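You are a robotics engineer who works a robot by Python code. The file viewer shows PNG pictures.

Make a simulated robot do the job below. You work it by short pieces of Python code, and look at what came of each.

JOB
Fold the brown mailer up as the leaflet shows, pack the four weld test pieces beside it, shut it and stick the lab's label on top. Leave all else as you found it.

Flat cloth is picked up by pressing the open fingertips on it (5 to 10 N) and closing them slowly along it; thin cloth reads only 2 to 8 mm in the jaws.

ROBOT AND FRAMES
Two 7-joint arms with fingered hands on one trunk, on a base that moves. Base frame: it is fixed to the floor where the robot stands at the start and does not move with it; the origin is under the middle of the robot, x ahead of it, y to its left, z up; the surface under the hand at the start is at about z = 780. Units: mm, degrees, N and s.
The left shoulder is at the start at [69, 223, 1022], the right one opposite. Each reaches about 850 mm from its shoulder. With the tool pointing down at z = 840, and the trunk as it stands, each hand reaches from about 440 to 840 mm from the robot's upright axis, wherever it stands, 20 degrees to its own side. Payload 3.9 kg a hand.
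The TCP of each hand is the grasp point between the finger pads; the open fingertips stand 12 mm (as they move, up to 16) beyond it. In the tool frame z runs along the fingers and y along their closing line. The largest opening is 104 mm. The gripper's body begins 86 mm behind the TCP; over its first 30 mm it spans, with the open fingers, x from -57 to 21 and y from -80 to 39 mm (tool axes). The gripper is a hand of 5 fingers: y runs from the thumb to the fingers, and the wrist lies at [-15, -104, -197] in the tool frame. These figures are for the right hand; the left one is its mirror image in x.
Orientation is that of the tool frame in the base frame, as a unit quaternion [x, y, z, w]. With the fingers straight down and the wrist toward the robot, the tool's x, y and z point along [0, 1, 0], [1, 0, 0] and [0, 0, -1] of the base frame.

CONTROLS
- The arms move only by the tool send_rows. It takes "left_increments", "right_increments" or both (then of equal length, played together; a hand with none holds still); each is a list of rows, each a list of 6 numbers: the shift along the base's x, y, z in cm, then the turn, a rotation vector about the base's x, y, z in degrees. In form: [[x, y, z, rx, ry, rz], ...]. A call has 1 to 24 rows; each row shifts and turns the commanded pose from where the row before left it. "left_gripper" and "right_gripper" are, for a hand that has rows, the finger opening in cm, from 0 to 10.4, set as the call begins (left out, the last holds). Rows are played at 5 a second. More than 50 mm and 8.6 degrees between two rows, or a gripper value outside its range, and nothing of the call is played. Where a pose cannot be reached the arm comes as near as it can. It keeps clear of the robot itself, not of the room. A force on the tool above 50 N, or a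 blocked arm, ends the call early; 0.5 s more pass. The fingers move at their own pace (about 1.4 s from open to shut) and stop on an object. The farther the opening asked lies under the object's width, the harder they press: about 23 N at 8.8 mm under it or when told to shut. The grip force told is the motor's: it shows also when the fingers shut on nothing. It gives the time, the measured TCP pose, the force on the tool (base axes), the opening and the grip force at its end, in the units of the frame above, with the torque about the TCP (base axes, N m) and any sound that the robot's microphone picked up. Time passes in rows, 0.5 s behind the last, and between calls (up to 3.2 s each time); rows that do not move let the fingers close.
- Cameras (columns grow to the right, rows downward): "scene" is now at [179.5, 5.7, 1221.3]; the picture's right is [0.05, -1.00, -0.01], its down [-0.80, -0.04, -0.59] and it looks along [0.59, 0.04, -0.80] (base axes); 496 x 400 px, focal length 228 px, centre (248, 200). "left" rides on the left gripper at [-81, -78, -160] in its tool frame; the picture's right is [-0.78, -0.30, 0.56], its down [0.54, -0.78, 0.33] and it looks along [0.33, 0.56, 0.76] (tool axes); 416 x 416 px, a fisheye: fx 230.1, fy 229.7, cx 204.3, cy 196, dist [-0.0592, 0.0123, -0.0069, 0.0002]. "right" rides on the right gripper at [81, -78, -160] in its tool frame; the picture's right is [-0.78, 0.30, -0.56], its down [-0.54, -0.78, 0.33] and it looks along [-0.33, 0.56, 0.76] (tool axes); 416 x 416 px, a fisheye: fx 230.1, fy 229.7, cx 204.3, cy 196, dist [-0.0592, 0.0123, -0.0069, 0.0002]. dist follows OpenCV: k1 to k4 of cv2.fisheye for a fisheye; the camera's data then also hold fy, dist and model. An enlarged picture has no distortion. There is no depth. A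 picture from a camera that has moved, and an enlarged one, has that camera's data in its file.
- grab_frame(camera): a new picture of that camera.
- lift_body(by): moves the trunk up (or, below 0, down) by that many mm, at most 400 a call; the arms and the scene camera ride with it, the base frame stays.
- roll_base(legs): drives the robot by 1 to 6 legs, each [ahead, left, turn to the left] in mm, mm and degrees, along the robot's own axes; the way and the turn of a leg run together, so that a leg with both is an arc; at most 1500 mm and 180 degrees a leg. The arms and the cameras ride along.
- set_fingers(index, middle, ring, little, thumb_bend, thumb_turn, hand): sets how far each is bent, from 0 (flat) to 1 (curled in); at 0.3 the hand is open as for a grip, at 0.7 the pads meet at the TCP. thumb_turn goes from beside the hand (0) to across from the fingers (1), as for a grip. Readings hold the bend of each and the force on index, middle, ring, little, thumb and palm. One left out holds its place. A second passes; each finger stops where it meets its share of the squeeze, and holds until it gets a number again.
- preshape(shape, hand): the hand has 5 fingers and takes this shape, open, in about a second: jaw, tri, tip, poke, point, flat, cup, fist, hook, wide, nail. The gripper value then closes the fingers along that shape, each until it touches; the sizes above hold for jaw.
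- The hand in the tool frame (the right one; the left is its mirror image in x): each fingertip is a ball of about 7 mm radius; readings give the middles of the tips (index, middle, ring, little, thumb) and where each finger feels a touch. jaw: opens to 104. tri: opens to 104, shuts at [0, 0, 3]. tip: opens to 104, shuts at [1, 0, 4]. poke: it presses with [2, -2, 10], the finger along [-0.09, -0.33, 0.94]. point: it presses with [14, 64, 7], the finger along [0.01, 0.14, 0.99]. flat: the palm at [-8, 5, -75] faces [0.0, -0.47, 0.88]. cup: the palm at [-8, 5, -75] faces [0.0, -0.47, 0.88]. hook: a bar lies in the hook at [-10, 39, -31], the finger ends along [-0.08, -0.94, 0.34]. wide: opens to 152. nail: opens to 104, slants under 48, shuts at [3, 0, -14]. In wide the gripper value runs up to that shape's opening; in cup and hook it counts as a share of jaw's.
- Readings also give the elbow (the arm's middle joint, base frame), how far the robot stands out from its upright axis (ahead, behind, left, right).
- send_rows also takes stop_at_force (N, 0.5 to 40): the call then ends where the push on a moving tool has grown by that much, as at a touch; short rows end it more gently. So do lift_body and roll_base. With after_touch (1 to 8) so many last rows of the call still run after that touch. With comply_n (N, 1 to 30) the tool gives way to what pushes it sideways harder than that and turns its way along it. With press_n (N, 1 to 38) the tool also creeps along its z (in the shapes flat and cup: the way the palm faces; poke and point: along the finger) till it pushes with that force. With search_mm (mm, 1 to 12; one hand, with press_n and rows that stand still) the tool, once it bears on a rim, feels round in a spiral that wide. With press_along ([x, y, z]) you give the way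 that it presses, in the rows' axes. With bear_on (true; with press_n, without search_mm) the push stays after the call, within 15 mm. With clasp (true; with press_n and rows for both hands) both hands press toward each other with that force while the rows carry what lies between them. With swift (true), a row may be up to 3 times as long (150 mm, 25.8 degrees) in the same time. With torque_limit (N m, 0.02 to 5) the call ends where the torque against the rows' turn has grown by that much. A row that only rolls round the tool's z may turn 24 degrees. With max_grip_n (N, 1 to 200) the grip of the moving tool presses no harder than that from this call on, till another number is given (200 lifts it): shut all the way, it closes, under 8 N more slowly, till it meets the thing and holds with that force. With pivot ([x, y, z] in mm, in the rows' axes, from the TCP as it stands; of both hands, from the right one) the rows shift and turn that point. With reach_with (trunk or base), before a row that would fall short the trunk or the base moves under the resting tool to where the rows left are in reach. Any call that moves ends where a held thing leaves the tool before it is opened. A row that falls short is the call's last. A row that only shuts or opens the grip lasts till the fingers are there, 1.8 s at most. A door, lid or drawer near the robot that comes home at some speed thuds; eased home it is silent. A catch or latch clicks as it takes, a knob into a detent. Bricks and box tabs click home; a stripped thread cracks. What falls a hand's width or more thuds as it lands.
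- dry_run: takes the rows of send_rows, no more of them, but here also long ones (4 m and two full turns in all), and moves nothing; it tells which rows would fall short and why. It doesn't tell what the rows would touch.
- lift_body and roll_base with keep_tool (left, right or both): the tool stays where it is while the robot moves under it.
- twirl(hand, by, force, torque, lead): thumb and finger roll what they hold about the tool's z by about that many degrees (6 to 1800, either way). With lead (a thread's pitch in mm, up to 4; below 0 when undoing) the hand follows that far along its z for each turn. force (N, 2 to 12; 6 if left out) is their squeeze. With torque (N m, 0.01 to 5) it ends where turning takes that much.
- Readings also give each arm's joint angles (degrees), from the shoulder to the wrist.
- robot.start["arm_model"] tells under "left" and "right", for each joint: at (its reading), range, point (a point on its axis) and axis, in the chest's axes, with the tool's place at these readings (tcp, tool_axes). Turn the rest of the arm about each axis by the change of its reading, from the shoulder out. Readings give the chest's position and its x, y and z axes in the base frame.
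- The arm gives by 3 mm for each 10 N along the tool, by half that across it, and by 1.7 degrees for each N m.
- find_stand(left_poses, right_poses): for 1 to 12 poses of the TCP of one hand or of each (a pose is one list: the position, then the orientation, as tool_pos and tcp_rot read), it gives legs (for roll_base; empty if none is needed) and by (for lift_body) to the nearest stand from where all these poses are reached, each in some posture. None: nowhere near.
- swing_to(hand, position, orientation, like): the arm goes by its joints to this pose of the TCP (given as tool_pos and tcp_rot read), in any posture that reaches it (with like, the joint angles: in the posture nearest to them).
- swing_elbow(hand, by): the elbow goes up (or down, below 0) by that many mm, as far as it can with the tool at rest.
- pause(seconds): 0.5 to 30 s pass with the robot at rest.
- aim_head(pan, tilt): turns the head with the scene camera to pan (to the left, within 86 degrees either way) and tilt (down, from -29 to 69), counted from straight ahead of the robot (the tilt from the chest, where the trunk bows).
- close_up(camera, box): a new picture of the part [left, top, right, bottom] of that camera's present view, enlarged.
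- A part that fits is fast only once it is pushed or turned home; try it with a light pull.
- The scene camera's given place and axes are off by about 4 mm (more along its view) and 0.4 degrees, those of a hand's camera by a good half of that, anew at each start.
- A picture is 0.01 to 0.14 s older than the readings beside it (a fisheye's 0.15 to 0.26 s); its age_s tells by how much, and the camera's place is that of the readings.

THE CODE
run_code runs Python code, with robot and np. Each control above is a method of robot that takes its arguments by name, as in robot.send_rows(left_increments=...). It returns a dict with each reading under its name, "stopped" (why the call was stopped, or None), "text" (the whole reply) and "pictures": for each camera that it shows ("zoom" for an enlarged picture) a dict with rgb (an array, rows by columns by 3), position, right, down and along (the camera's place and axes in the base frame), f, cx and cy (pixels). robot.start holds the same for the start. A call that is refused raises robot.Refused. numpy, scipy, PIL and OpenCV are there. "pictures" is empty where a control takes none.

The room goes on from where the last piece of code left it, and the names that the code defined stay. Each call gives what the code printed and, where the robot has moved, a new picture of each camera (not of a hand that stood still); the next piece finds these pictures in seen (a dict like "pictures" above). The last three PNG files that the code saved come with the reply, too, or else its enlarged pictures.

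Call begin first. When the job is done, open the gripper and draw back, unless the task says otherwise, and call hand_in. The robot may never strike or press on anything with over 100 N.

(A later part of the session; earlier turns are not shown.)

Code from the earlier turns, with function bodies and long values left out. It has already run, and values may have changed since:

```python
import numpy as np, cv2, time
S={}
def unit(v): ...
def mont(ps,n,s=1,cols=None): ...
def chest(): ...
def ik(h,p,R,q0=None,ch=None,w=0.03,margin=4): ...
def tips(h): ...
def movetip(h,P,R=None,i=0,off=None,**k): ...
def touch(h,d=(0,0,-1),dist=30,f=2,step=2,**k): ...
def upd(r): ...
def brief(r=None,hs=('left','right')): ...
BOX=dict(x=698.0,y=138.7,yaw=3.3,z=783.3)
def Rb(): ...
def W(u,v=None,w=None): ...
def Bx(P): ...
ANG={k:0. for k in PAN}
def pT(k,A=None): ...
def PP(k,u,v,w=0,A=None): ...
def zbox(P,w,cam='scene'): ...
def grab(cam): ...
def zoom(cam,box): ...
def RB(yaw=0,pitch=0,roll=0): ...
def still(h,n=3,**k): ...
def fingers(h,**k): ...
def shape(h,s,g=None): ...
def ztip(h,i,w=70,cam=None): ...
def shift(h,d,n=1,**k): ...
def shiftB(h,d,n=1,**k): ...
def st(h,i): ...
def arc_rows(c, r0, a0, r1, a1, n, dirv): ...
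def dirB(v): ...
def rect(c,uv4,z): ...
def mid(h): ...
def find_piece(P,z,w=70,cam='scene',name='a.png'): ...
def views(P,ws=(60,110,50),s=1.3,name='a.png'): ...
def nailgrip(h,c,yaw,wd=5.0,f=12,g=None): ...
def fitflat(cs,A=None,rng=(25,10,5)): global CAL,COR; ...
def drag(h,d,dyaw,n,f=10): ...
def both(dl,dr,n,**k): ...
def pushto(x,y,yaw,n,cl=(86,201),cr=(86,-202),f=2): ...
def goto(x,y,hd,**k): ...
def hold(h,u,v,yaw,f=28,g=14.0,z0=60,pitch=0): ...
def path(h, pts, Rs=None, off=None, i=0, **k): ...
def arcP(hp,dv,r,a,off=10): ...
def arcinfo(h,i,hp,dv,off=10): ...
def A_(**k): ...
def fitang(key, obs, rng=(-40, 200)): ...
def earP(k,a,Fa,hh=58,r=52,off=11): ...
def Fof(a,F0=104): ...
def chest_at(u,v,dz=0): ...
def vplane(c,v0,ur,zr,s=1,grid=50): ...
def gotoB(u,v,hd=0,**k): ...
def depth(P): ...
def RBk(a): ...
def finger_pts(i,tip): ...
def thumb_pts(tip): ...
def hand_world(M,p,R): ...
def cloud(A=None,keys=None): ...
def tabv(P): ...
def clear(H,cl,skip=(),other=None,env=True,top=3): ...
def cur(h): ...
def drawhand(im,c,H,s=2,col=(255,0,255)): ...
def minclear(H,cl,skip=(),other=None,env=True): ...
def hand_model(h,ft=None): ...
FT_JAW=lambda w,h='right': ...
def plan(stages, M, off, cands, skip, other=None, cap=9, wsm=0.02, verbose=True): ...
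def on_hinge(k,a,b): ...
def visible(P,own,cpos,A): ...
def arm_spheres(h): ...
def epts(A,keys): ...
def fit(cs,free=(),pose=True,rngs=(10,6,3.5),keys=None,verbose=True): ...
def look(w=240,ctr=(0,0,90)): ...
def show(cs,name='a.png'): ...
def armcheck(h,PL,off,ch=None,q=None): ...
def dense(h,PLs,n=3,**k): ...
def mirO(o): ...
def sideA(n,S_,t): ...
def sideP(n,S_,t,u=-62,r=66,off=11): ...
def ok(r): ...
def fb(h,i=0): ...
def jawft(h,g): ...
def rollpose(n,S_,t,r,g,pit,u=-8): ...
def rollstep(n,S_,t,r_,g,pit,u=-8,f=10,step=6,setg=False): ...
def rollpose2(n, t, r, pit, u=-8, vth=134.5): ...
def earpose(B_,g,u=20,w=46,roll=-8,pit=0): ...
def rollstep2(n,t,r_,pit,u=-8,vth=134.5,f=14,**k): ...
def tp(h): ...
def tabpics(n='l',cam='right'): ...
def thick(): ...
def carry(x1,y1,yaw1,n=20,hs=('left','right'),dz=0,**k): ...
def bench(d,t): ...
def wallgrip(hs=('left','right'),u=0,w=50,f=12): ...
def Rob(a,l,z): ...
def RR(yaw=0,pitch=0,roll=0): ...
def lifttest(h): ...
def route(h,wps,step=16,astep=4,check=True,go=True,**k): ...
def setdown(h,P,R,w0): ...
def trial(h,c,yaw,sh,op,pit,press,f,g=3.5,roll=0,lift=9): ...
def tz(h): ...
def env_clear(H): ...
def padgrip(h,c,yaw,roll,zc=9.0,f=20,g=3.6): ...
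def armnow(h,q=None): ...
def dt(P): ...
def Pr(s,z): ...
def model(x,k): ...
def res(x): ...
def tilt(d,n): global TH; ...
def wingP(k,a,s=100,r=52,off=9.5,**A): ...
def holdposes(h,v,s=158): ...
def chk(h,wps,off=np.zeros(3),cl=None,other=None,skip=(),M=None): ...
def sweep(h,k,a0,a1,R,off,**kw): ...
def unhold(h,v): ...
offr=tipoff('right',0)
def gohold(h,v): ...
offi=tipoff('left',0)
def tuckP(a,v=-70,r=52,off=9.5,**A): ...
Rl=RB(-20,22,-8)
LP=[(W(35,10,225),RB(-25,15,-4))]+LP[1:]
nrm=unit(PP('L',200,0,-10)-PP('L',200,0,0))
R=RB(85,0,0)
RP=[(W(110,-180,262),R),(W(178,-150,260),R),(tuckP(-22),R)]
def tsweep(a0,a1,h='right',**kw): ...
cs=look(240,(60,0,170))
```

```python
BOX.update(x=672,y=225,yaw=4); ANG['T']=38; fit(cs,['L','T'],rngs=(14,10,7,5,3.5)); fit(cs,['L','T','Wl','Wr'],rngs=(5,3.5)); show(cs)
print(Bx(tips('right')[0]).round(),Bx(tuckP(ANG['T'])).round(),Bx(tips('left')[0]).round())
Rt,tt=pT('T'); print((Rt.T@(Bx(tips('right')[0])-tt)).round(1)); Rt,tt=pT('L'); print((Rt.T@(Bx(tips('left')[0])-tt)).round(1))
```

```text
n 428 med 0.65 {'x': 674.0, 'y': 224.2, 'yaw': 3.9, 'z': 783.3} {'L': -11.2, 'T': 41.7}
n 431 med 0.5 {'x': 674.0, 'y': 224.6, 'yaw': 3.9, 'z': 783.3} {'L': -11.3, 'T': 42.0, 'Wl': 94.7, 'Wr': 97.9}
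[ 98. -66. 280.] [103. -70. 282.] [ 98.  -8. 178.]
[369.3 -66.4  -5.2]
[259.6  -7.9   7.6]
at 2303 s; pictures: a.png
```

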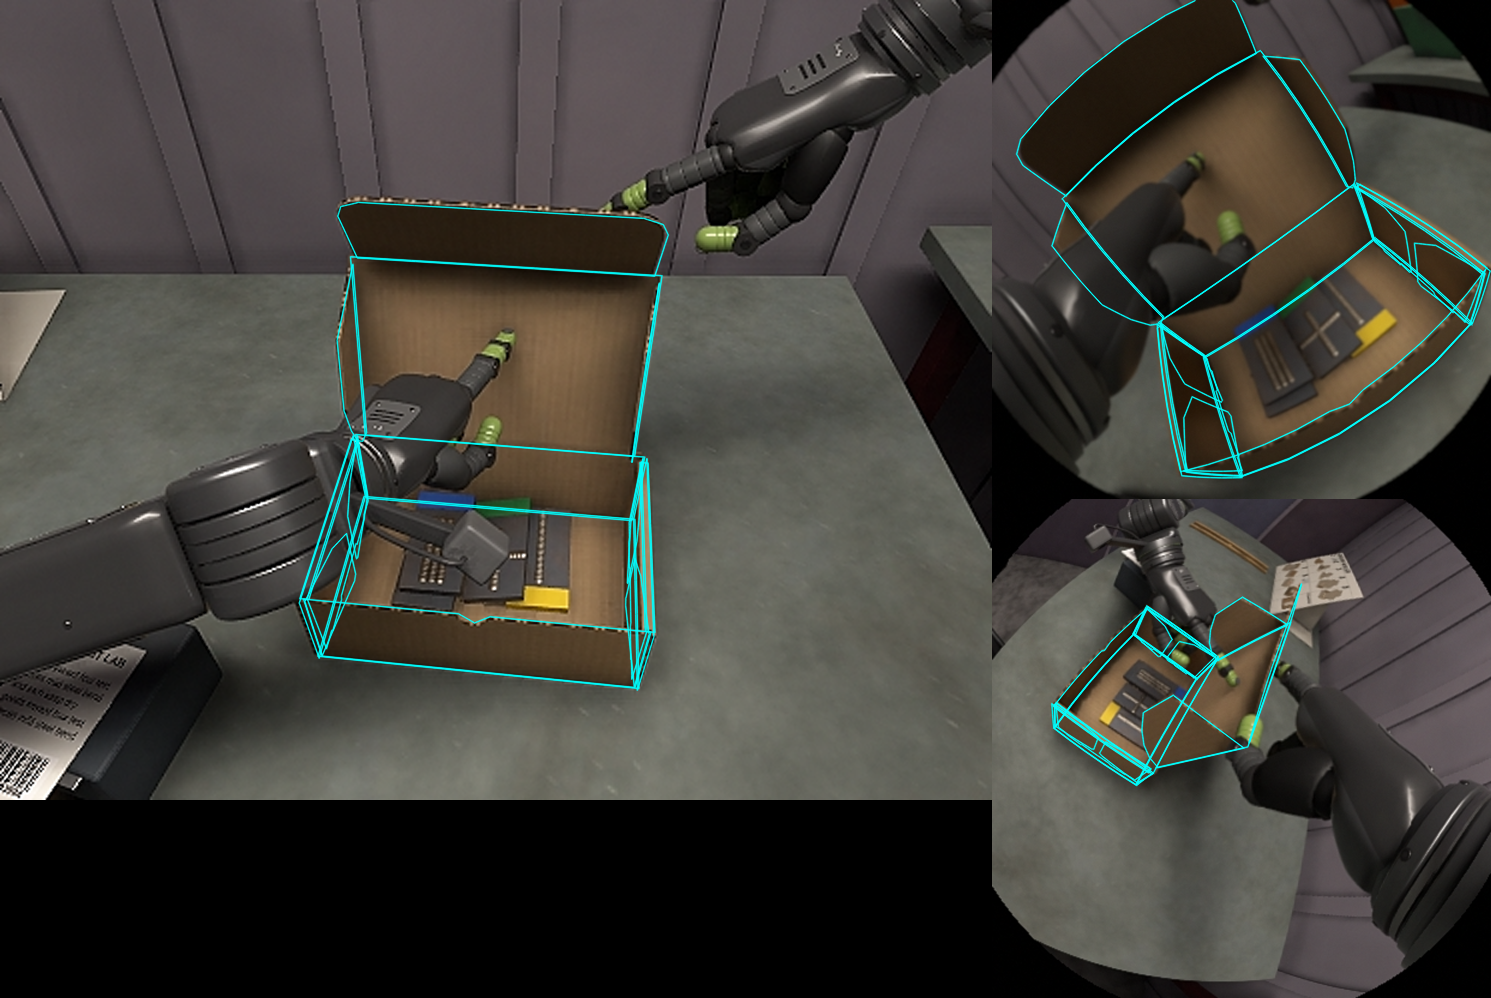

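```python
def tstate(g=None):
    if g is not None: ANG['T']=g
    global cs
    cs=look(240,(60,0,170)); fit(cs,['L','T'],rngs=(12,8,5,3.5))
    Rt,tt=pT('T'); a=(Rt.T@(Bx(tips('right')[0])-tt)).round(1); Rt,tt=pT('L'); print('pusher',a,'prop',(Rt.T@(Bx(tips('left')[0])-tt)).round(1))
pts=[tuckP(a,v=v_) for a,v_ in zip(np.linspace(52,80,6),np.linspace(-64,-42,6))]
r=path('right',pts,[R]*6,off=offr,stop_at_force=10); print(Rb().inv().apply(S['right_force']).round(1),Rb().inv().apply(S['left_force']).round(1)); tstate(72); show(cs)
```

```text
[ 2.3 -1.3  3.4] [-3.2 -0.4  2.6]
n 403 med 0.53 {'x': 674.0, 'y': 225.3, 'yaw': 4.1, 'z': 783.3} {'L': -11.7, 'T': 79.8}
pusher [370.4 -43.3 -10.8] prop [259.6  -7.1   8.5]
at 2305 s; pictures: scene, right, a.png
```

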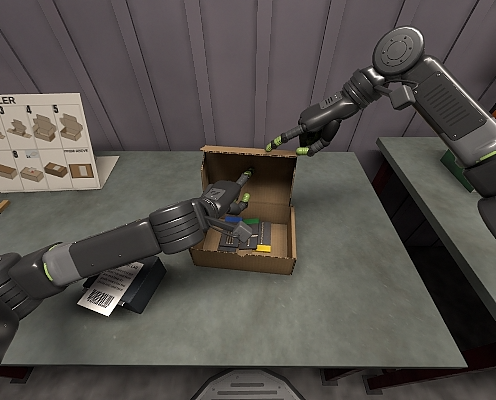

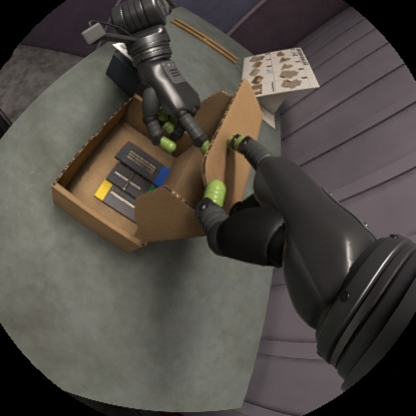

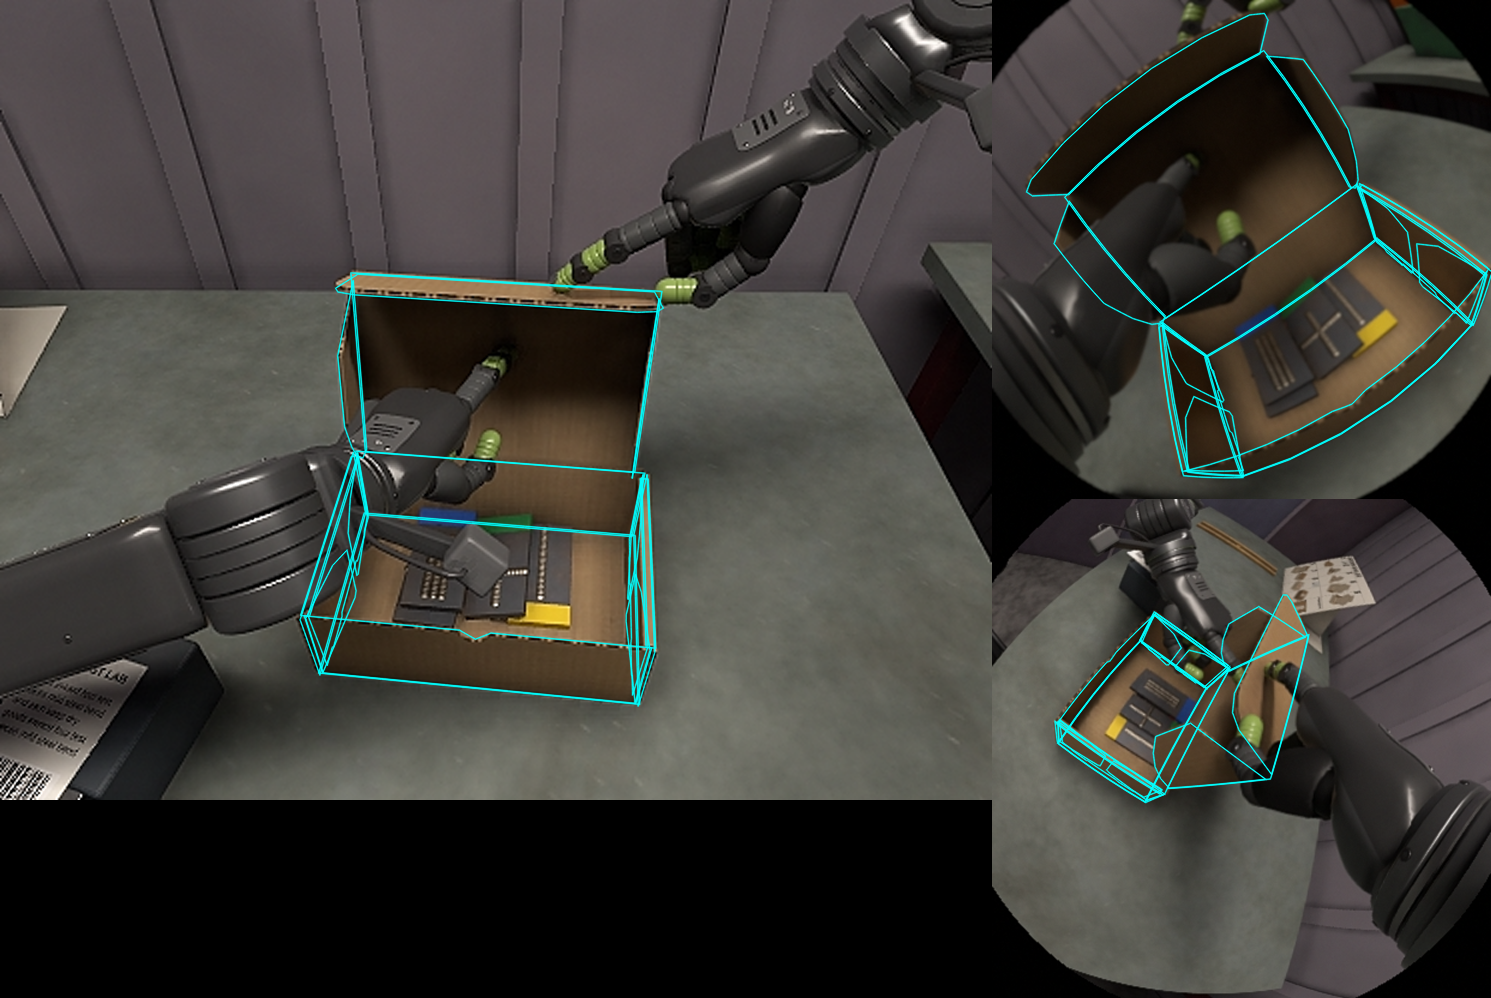

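```python
r=tsweep(80,112,v=-42); upd(robot.pause(seconds=1)); tstate(110)
r=tsweep(112,55,v=-46); upd(robot.pause(seconds=1.5)); tstate(70); fit(cs,['L','T','Wl','Wr'],rngs=(5,3.5)); show(cs)
```

```text
112 [ 66. -39. 236.] [2.4 0.4 3.7] [2.0, 0.1, 0.1, 0.0, 1.7, 0.0] [-3.2 -1.7  1.2] [3.1, 0.1, 0.0, 0.0, 0.1, 0.1] [ 97.  -6. 167.]
n 388 med 0.63 {'x': 673.9, 'y': 226.0, 'yaw': 4.2, 'z': 783.3} {'L': -11.7, 'T': 105.2}
pusher [371.6 -41.7  -7.8] prop [257.3 -11.3   7.2]
  | stopped in row 3 (right hand): the held thing left the tool; the commanded pose is now the measured one
55 [ 72. -47. 239.] [ 0.7 -0.1  1.4] [2.1, 0.1, 0.0, 0.0, 0.1, 0.1] [0.6 0.6 1.2] [0.0, 0.0, 0.1, 0.0, 0.0, 0.1] [ 97.  -8. 169.]
  | stopped in row 3 (right hand): the held thing left the tool; the commanded pose is now the measured one
n 368 med 0.65 {'x': 674.2, 'y': 226.4, 'yaw': 4.0, 'z': 783.3} {'L': -16.5, 'T': 74.8}
pusher [380.2 -44.5  26.1] prop [254.2  -7.1  13.2]
n 371 med 0.52 {'x': 674.2, 'y': 226.7, 'yaw': 4.1, 'z': 783.3} {'L': -16.0, 'T': 74.1, 'Wl': 96.3, 'Wr': 98.4}
at 2310 s; pictures: scene, right, a.png
```

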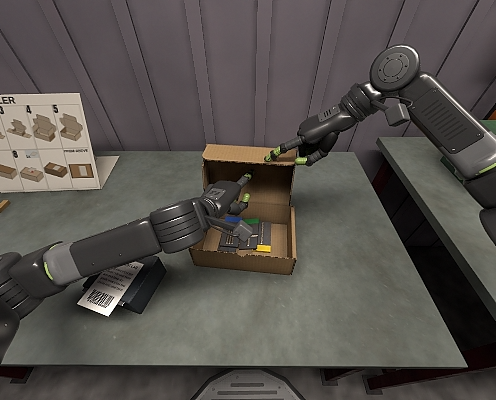

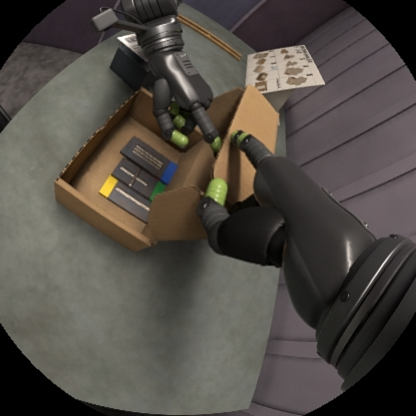

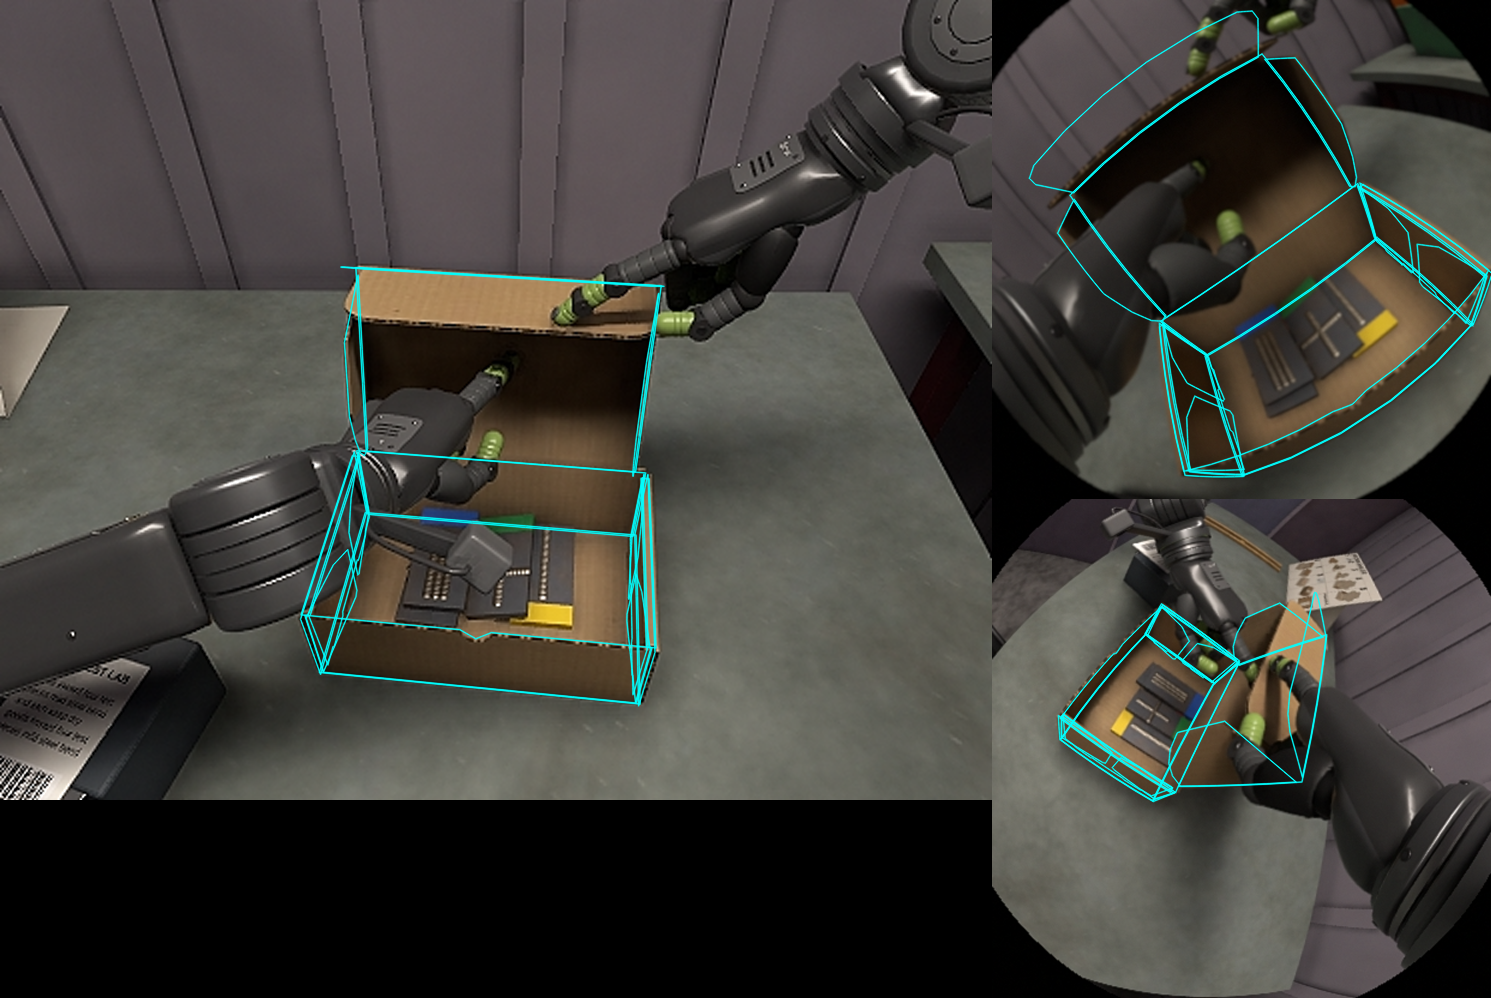

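```python
tstate(107)
r=tsweep(110,116,v=-55,r=56); upd(robot.pause(seconds=1)); tstate(113)
r=tsweep(116,55,v=-55,r=54); 
if r.get('stopped'): r=tsweep(100,55,v=-55,r=54)
upd(robot.pause(seconds=1.5)); tstate(70); fit(cs,['L','T','Wl','Wr'],rngs=(5,3.5)); show(cs)
```

```text
n 404 med 0.48 {'x': 674.4, 'y': 226.7, 'yaw': 4.1, 'z': 783.3} {'L': -16.0, 'T': 102.1}
pusher [384.5 -44.9  -6.4] prop [254.3  -7.5  12.6]
  | stopped in row 1 (right hand): the held thing left the tool; the commanded pose is now the measured one
116 [ 63. -47. 241.] [-0.5 -1.7  1.1] [1.6, 0.0, 0.1, 0.0, 0.1, 0.0] [0.1 0.2 0. ] [0.1, 0.0, 0.1, 0.1, 0.0, 0.1] [100.  -7. 173.]
  | stopped in row 1 (right hand): the held thing left the tool; the commanded pose is now the measured one
n 405 med 0.5 {'x': 674.3, 'y': 226.7, 'yaw': 4.0, 'z': 783.3} {'L': -13.1, 'T': 101.9}
pusher [374.  -47.8  -7. ] prop [254.8  -7.6   7.6]
  | stopped in row 1 (right hand): the held thing left the tool; the commanded pose is now the measured one
55 [ 68. -46. 241.] [-0.4  0.   3. ] [1.6, 0.1, 0.0, 0.1, 0.3, 0.0] [-0.3  0.6 -0.1] [0.2, 0.0, 0.1, 0.1, 0.0, 0.0] [ 99.  -7. 174.]
  | stopped in row 1 (right hand): the held thing left the tool; the commanded pose is now the measured one
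  | stopped in row 1 (right hand): the held thing left the tool; the commanded pose is now the measured one
55 [ 69. -49. 244.] [ 0.2 -0.3  1.8] [0.8, 0.0, 0.0, 0.0, 0.6, 0.0] [-0.  -0.1  0.7] [0.0, 0.0, 0.0, 0.0, 0.1, 0.0] [ 99.  -7. 171.]
  | stopped in row 1 (right hand): the held thing left the tool; the commanded pose is now the measured one
n 387 med 0.55 {'x': 674.7, 'y': 227.1, 'yaw': 3.9, 'z': 783.3} {'L': -13.9, 'T': 72.2}
pusher [375.2 -44.6  17.6] prop [252.6  -7.3   9.6]
n 387 med 0.55 {'x': 674.7, 'y': 227.1, 'yaw': 3.9, 'z': 783.3} {'L': -14.1, 'T': 72.4, 'Wl': 96.2, 'Wr': 98.6}
at 2315 s; pictures: scene, a.png
```

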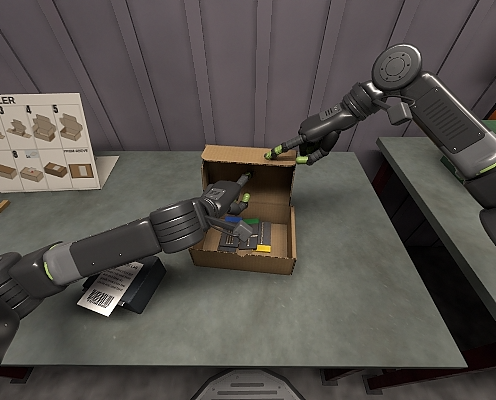

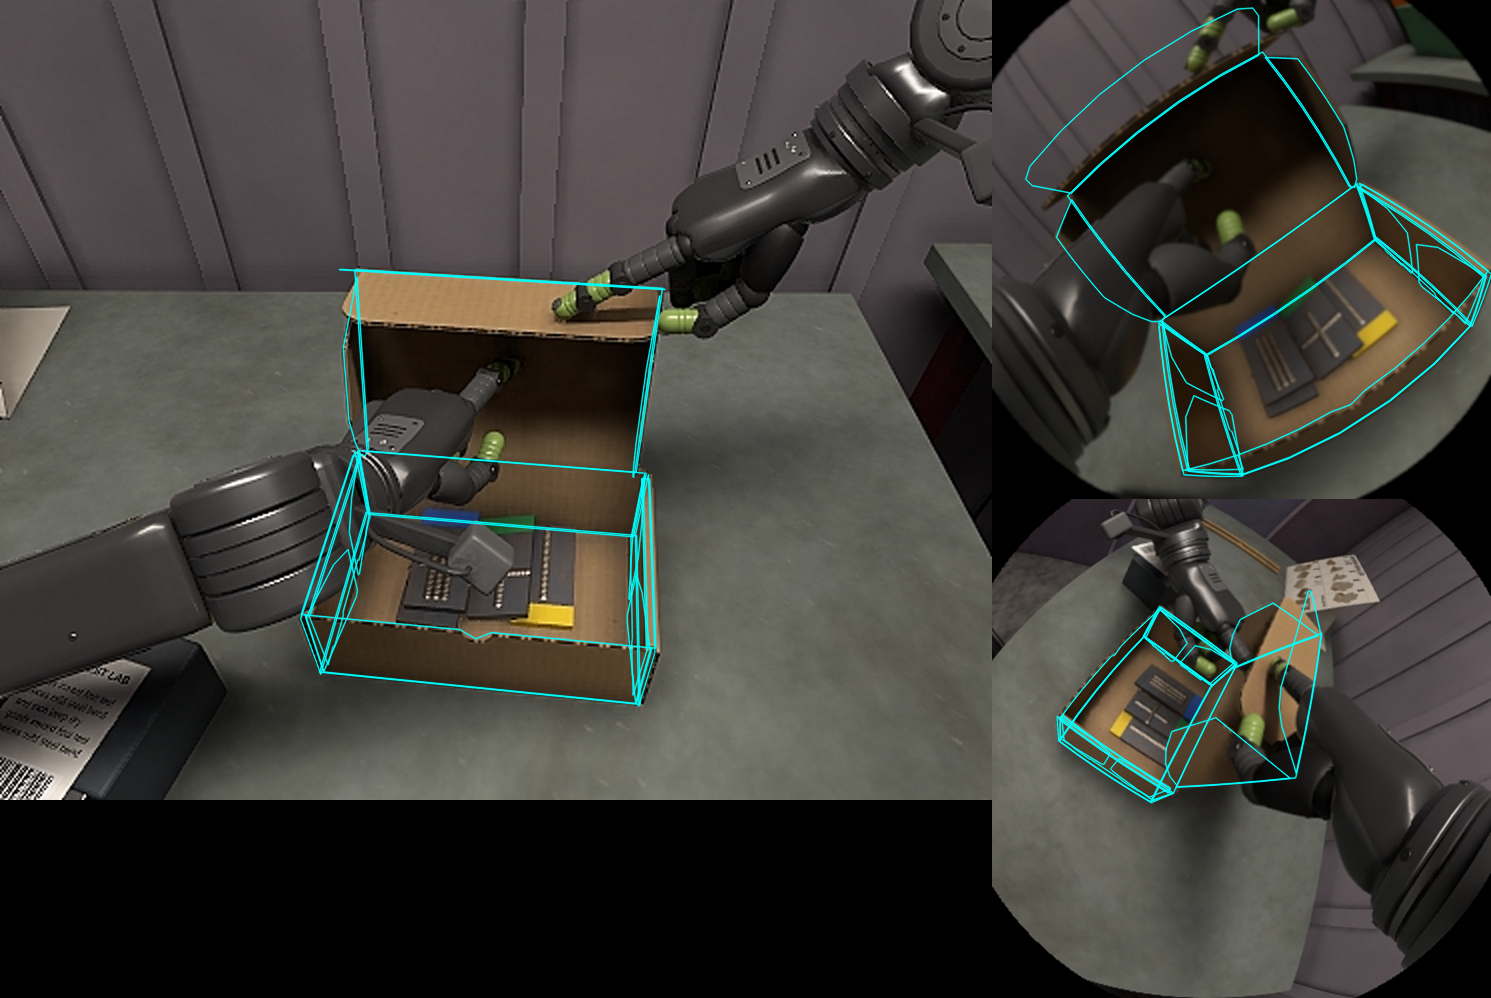

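```python
for i in range(6):
    r=shift('right',Rb().apply([2,-2,9]),1); print(r.get('stopped'),S['right_finger forces'],Bx(tips('right')[0]).round())
upd(robot.pause(seconds=1.5)); tstate(72); fit(cs,['L','T','Wl','Wr'],rngs=(5,3.5)); show(cs)
```

```text
None [0.1, 0.1, 0.0, 0.1, 0.7, 0.0] [ 71. -49. 252.]
None [1.1, 0.1, 0.0, 0.0, 0.1, 0.0] [ 75. -54. 258.]
None [0.0, 0.1, 0.1, 0.0, 0.1, 0.1] [ 75. -54. 270.]
None [0.0, 0.1, 0.0, 0.0, 0.0, 0.0] [ 76. -52. 280.]
None [0.1, 0.1, 0.0, 0.0, 0.0, 0.0] [ 78. -56. 288.]
None [0.1, 0.0, 0.0, 0.0, 0.1, 0.0] [ 81. -57. 300.]
n 405 med 0.55 {'x': 674.3, 'y': 226.1, 'yaw': 4.1, 'z': 783.3} {'L': -16.7, 'T': 79.3}
pusher [396.  -58.5 -34.6] prop [252.   -6.4  13.4]
n 406 med 0.52 {'x': 674.3, 'y': 226.1, 'yaw': 4.2, 'z': 783.3} {'L': -16.7, 'T': 79.4, 'Wl': 95.9, 'Wr': 98.0}
at 2321 s; pictures: scene, right, a.png
```

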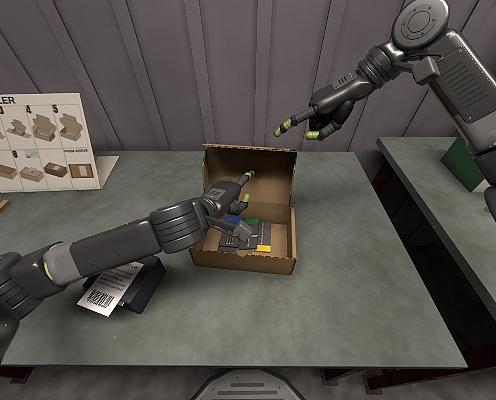

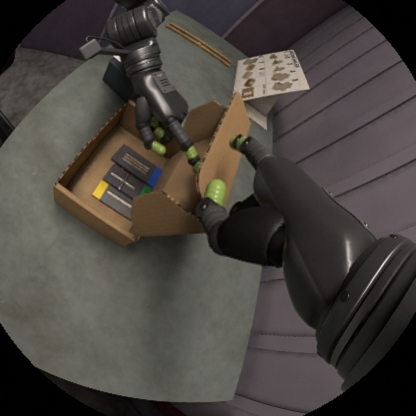

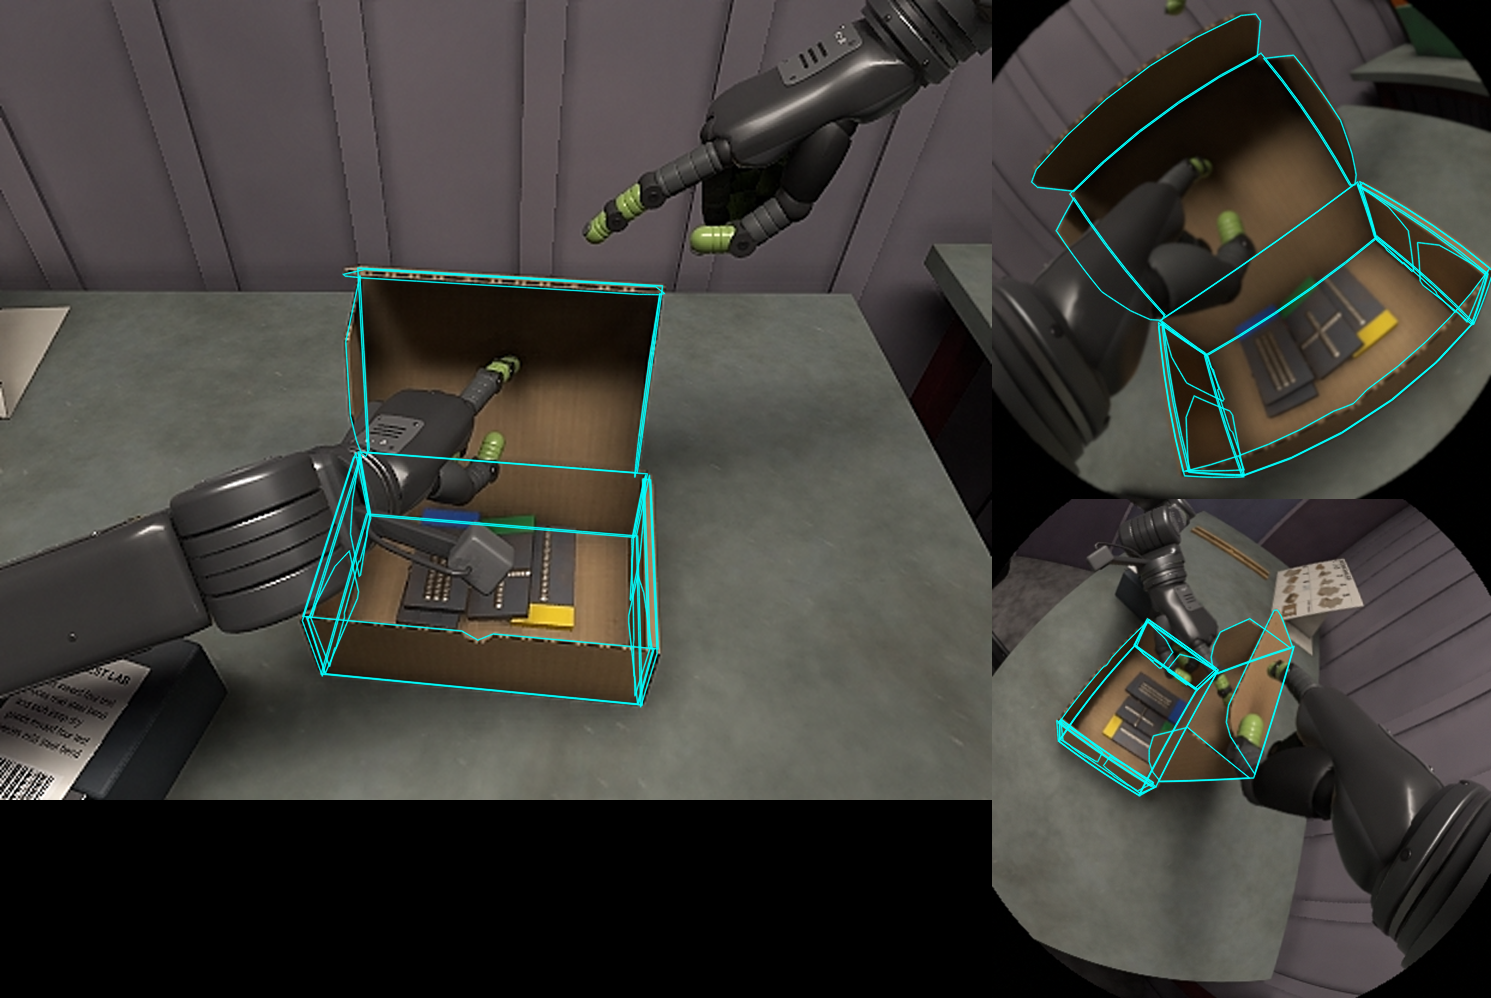

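```python
LP=[(W(45,10,185),RB(-22,20,-6)),(W(10,60,190),RB(-40,12,-3)),(W(-60,150,200),RB(-62,5,0)),(W(-110,200,190),RB(-70,0,0))]
chk('left',LP,offi,other=cur('right'))
for P,R_ in LP: ok(movetip('left',P,R_,off=offi,v=False,step=16,astep=4)); armnow('left')
def lidP(a,s=122,v=-72,off=9.5): return PP('L',161.2+s,v,-off-1,A_(L=a))
R=RB(85,-8,0)
RP=[(W(130,-150,290),R),(W(165,-150,200),R),(lidP(-26),R)]; chk('right',RP,offr,other=cur('left'))
ths=[-17,0,20,40,57,75,90]
chk('right',[(lidP(a),R) for a in ths],offr,[cloud(A_(L=a,T=79 if a<57 else 92)) for a in ths],None)
```

```text
[ 45.  10. 185.] [('i3-L', 20.1), ('i1-o_i3', 108.2), ('i2-o_i3', 114.4)] [ 61.  46. -67. 132.  28. -64.  59.] 0.0
[ 10.  60. 190.] [('m2-disp', 118.7), ('r2-disp', 119.8), ('l2-disp', 123.9)] [ 65.  62. -60. 127.  69. -52.  19.] 0.0
[-60. 150. 200.] [('t2-disp', 108.2), ('m2-disp', 113.7), ('t3-disp', 114.2)] [ 62.  75. -50. 116. 109. -65. -33.] 0.0
[-110.  200.  190.] [('i3-disp', 108.2), ('t3-disp', 112.1), ('i3-table', 184.7)] [ 61.  83. -49. 114. 116. -73. -49.] 0.0
left [ 60.  46. -66. 132.  28. -65.  59.] [369. 617. 994.] {'table': 158, 'neigh': 622, 'disp': 111}
left [ 70.  63. -67. 128.  69. -50.  21.] [ 306.  671. 1061.] {'table': 225, 'neigh': 696, 'disp': 179}
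left [ 71.  77. -60. 117. 110. -62. -34.] [ 236.  690. 1094.] {'table': 267, 'neigh': 697, 'disp': 227}
left [ 70.  83. -59. 114. 117. -72. -49.] [ 202.  692. 1111.] {'table': 292, 'neigh': 697, 'disp': 248}
[ 130. -150.  290.] [('i3-table', 286.0), ('m2-neigh', 313.8), ('r2-neigh', 327.9)] [  95.   36.  -58.   58.   97. -101.  -52.] 0.0
[ 165. -150.  200.] [('i3-table', 196.0), ('r2-neigh', 251.9), ('i3-o_i3', 421.0)] [ 88.  33. -60.  50.  94. -94. -61.] 0.0
[149. -72. 183.] [('i1-L', 5.4), ('i2-L', 8.3), ('i3-L', 15.6)] [ 86.  29. -61.  59.  93. -88. -51.] 0.0
[133. -72. 192.] [('i1-T', -7.8), ('i2-L', -7.5), ('i2-T', -6.8)] [ 85.  32. -60.  65.  94. -89. -47.] 0.0
[ 98. -72. 202.] [('i1-L', -1.1), ('i2-L', -0.6), ('i3-L', -0.1)] [ 84.  36. -60.  77.  95. -89. -40.] 0.0
[ 55. -72. 200.] [('i3-L', -0.0), ('i2-L', 4.9), ('i1-L', 10.8)] [ 81.  42. -59.  89.  96. -88. -33.] 0.0
[ 16. -72. 183.] [('i3-L', 0.1), ('i2-L', 9.5), ('t3-Wr', 15.4)] [ 78.  46. -59. 100.  95. -85. -28.] 0.0
[-11. -72. 159.] [('i3-L', 0.4), ('i2-L', 12.4), ('t3-Wr', 17.4)] [ 74.  50. -59. 107.  94. -81. -25.] 0.0
[-31. -72. 126.] [('i3-L', 0.7), ('i2-L', 14.4), ('t3-Wr', 20.0)] [ 70.  52. -61. 112.  91. -77. -24.] 0.0
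[-38. -72.  95.] [('i3-L', 1.0), ('i2-L', 15.0), ('t3-Rr', 19.9)] [ 66.  53. -62. 113.  88. -74. -25.] 0.0
at 2329 s; pictures: scene, left
```

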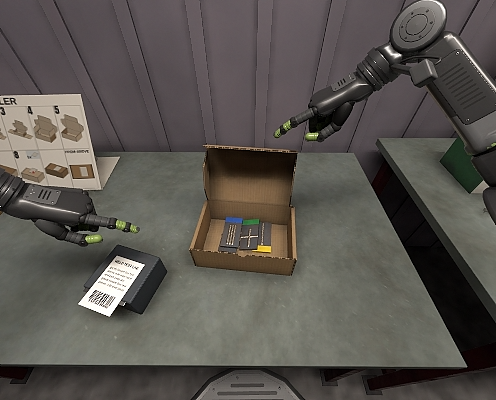

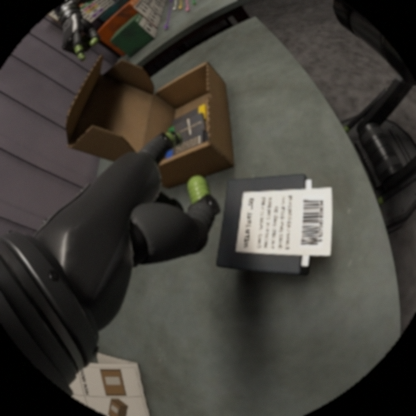

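```python
RP=[(W(130,-150,290),R),(W(165,-150,195),R),(lidP(-28,s=108),R)]
for P,R_ in RP: ok(movetip('right',P,R_,off=offr,v=False,step=18,astep=4))
def lsweep(a0,a1,s0=122,s1=122,f=6,da=4):
    n=max(2,int(abs(a1-a0)/da)); pts=[lidP(a,s=s_) for a,s_ in zip(np.linspace(a0,a1,n+1)[1:],np.linspace(s0,s1,n+1)[1:])]
    r=path('right',pts,[R]*n,off=offr,stop_at_force=f); print(a1,Bx(tips('right')[0]).round(),Rb().inv().apply(S['right_force']).round(1),S['right_finger forces']); return r
def lstate(L=None,T=None,free=('L','T'),ctr=(0,0,130),w=220):
    global cs
    if L is not None: ANG['L']=L
    if T is not None: ANG['T']=T
    cs=look(w,ctr); fit(cs,list(free),rngs=(10,7,5,3.5))
    Rt,tt=pT('L'); print('right on lid',(Rt.T@(Bx(tips('right')[0])-tt)-[161.2,0,0]).round(1),'tuck tip',Bx(PP('T',391,0,-2.8)).round(1))
r=lsweep(-28,5,108,112); r=lsweep(5,35,112,122); lstate(34,79,('L','T','Wl','Wr')); show(cs)
```

```text
5 [ 95. -66. 196.] [-0.1  0.4 -0.6] [0.6, 0.0, 0.1, 0.0, 0.0, 0.1]
35 [ 20. -74. 188.] [ 1.8 -0.3  0.7] [2.3, 0.0, 0.1, 0.0, 0.0, 0.0]
n 324 med 0.73 {'x': 675.6, 'y': 226.0, 'yaw': 3.7, 'z': 783.3} {'L': 35.3, 'T': 70.5, 'Wl': 111.2, 'Wr': 96.1}
right on lid [124.7 -73.2  -5.3] tuck tip [-74.2   0.  195.4]
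at 2341 s; pictures: scene, right, a.png
```

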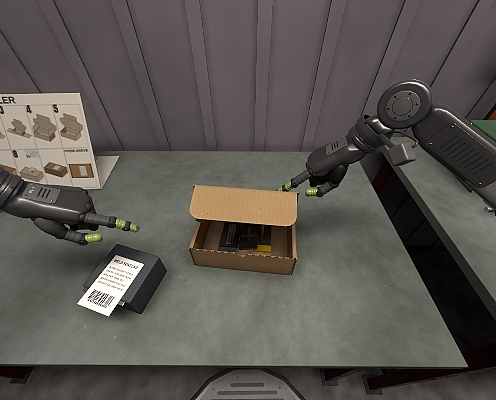

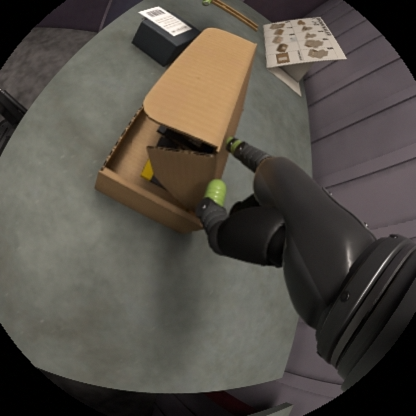

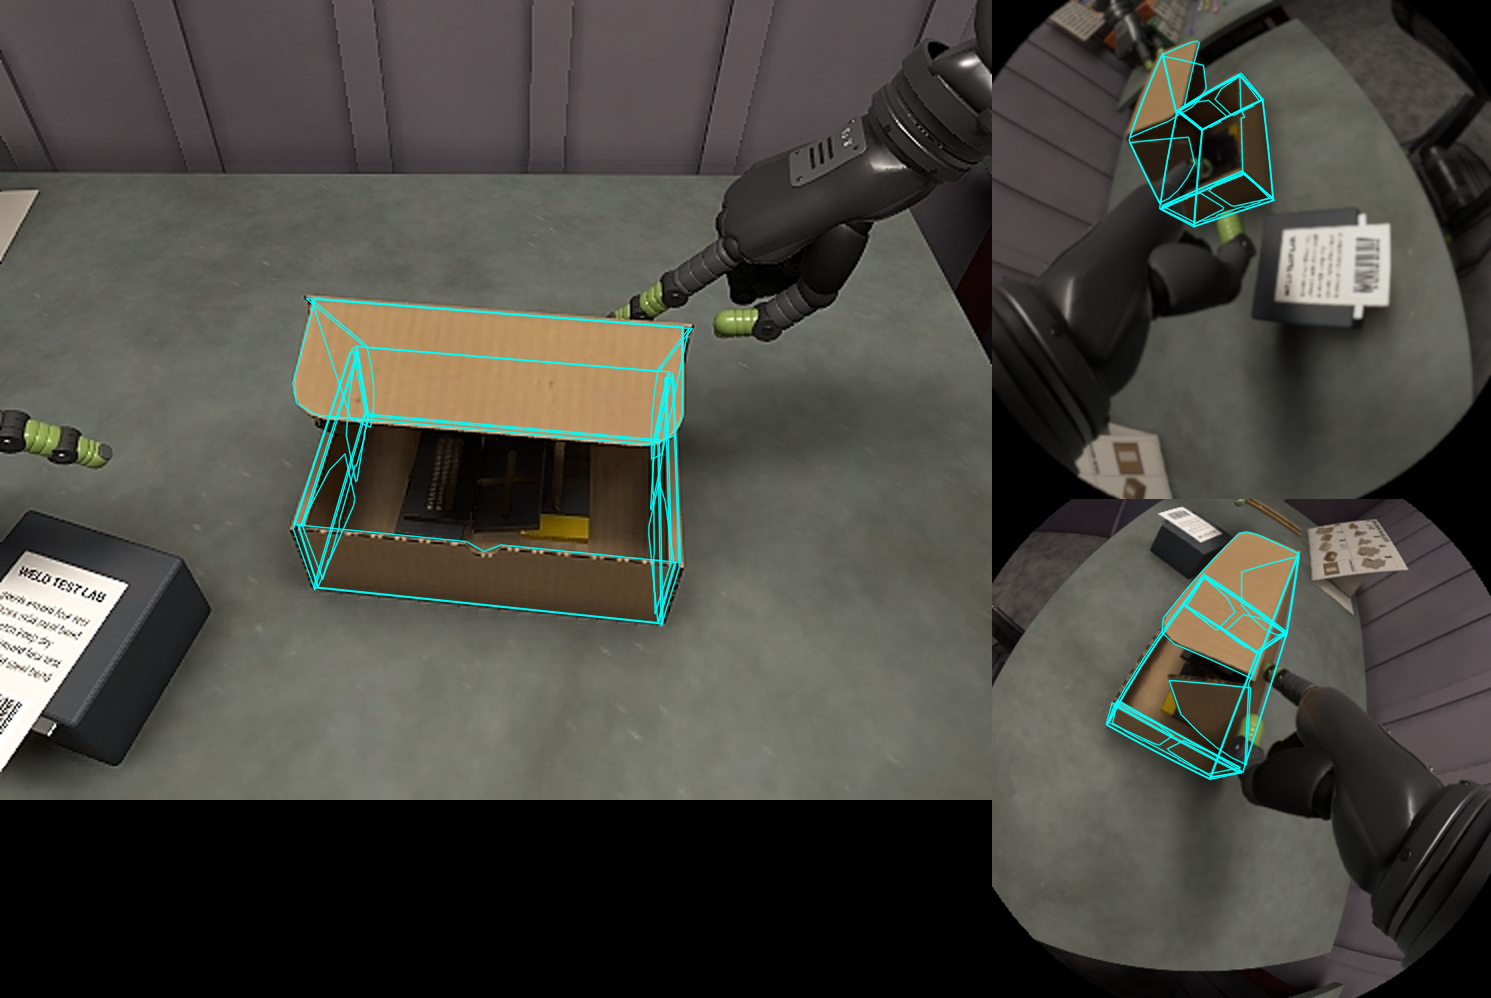

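```python
ANG['Wl']=96
r=lsweep(35,56,122,124); lstate(55,75)
a=zbox(W(30,112,85),110,'left'); b=zbox(W(30,-112,85),130,'right'); mont([a,b],'b.png',2); show(cs)
for Lq,Tq in ((55,75),(55,95),(55,108),(58,108),(61,108),(64,107),(67,106),(70,104)):
    A=A_(L=Lq,T=Tq); print(Lq,Tq,'tip outer',Bx(PP('T',391,0,-2.8,A)).round(1),'finger',Bx(tuckP(Tq,v=25,L=Lq)).round(1))
print(Bx(PP('F',-160.2,30,0)).round(1),Bx(PP('F',-160.2,30,-2.8)).round(1))
```

```text
56 [-14. -69. 165.] [1.6 0.3 0.5] [2.1, 0.0, 0.1, 0.1, 0.0, 0.0]
n 217 med 0.51 {'x': 673.7, 'y': 225.8, 'yaw': 4.1, 'z': 783.3} {'L': 54.5, 'T': 68.8}
right on lid [127.1 -68.4  -9.5] tuck tip [-104.4   -0.   138.9]
55 75 tip outer [-100.5    0.   130.7] finger [-87.3  25.  150.6]
55 95 tip outer [-81.8   0.  112.8] finger [-76.2  25.  136. ]
55 108 tip outer [-66.8  -0.  105. ] finger [-66.5  25.  128.9]
58 108 tip outer [-67.8   0.   97.2] finger [-68.8  25.  121. ]
61 108 tip outer [-68.5   0.   89.2] finger [-70.8  25.  113. ]
64 107 tip outer [-70.   -0.   81.6] finger [-73.1  25.  105.3]
67 106 tip outer [-71.2  -0.   73.8] finger [-75.1  25.   97.4]
70 104 tip outer [-73.2  -0.   66.1] finger [-77.5  25.   89.6]
[-76.6  30.   79.6] [-79.4  30.   79.6]
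at 2343 s; pictures: scene, right, b.png, a.png
```

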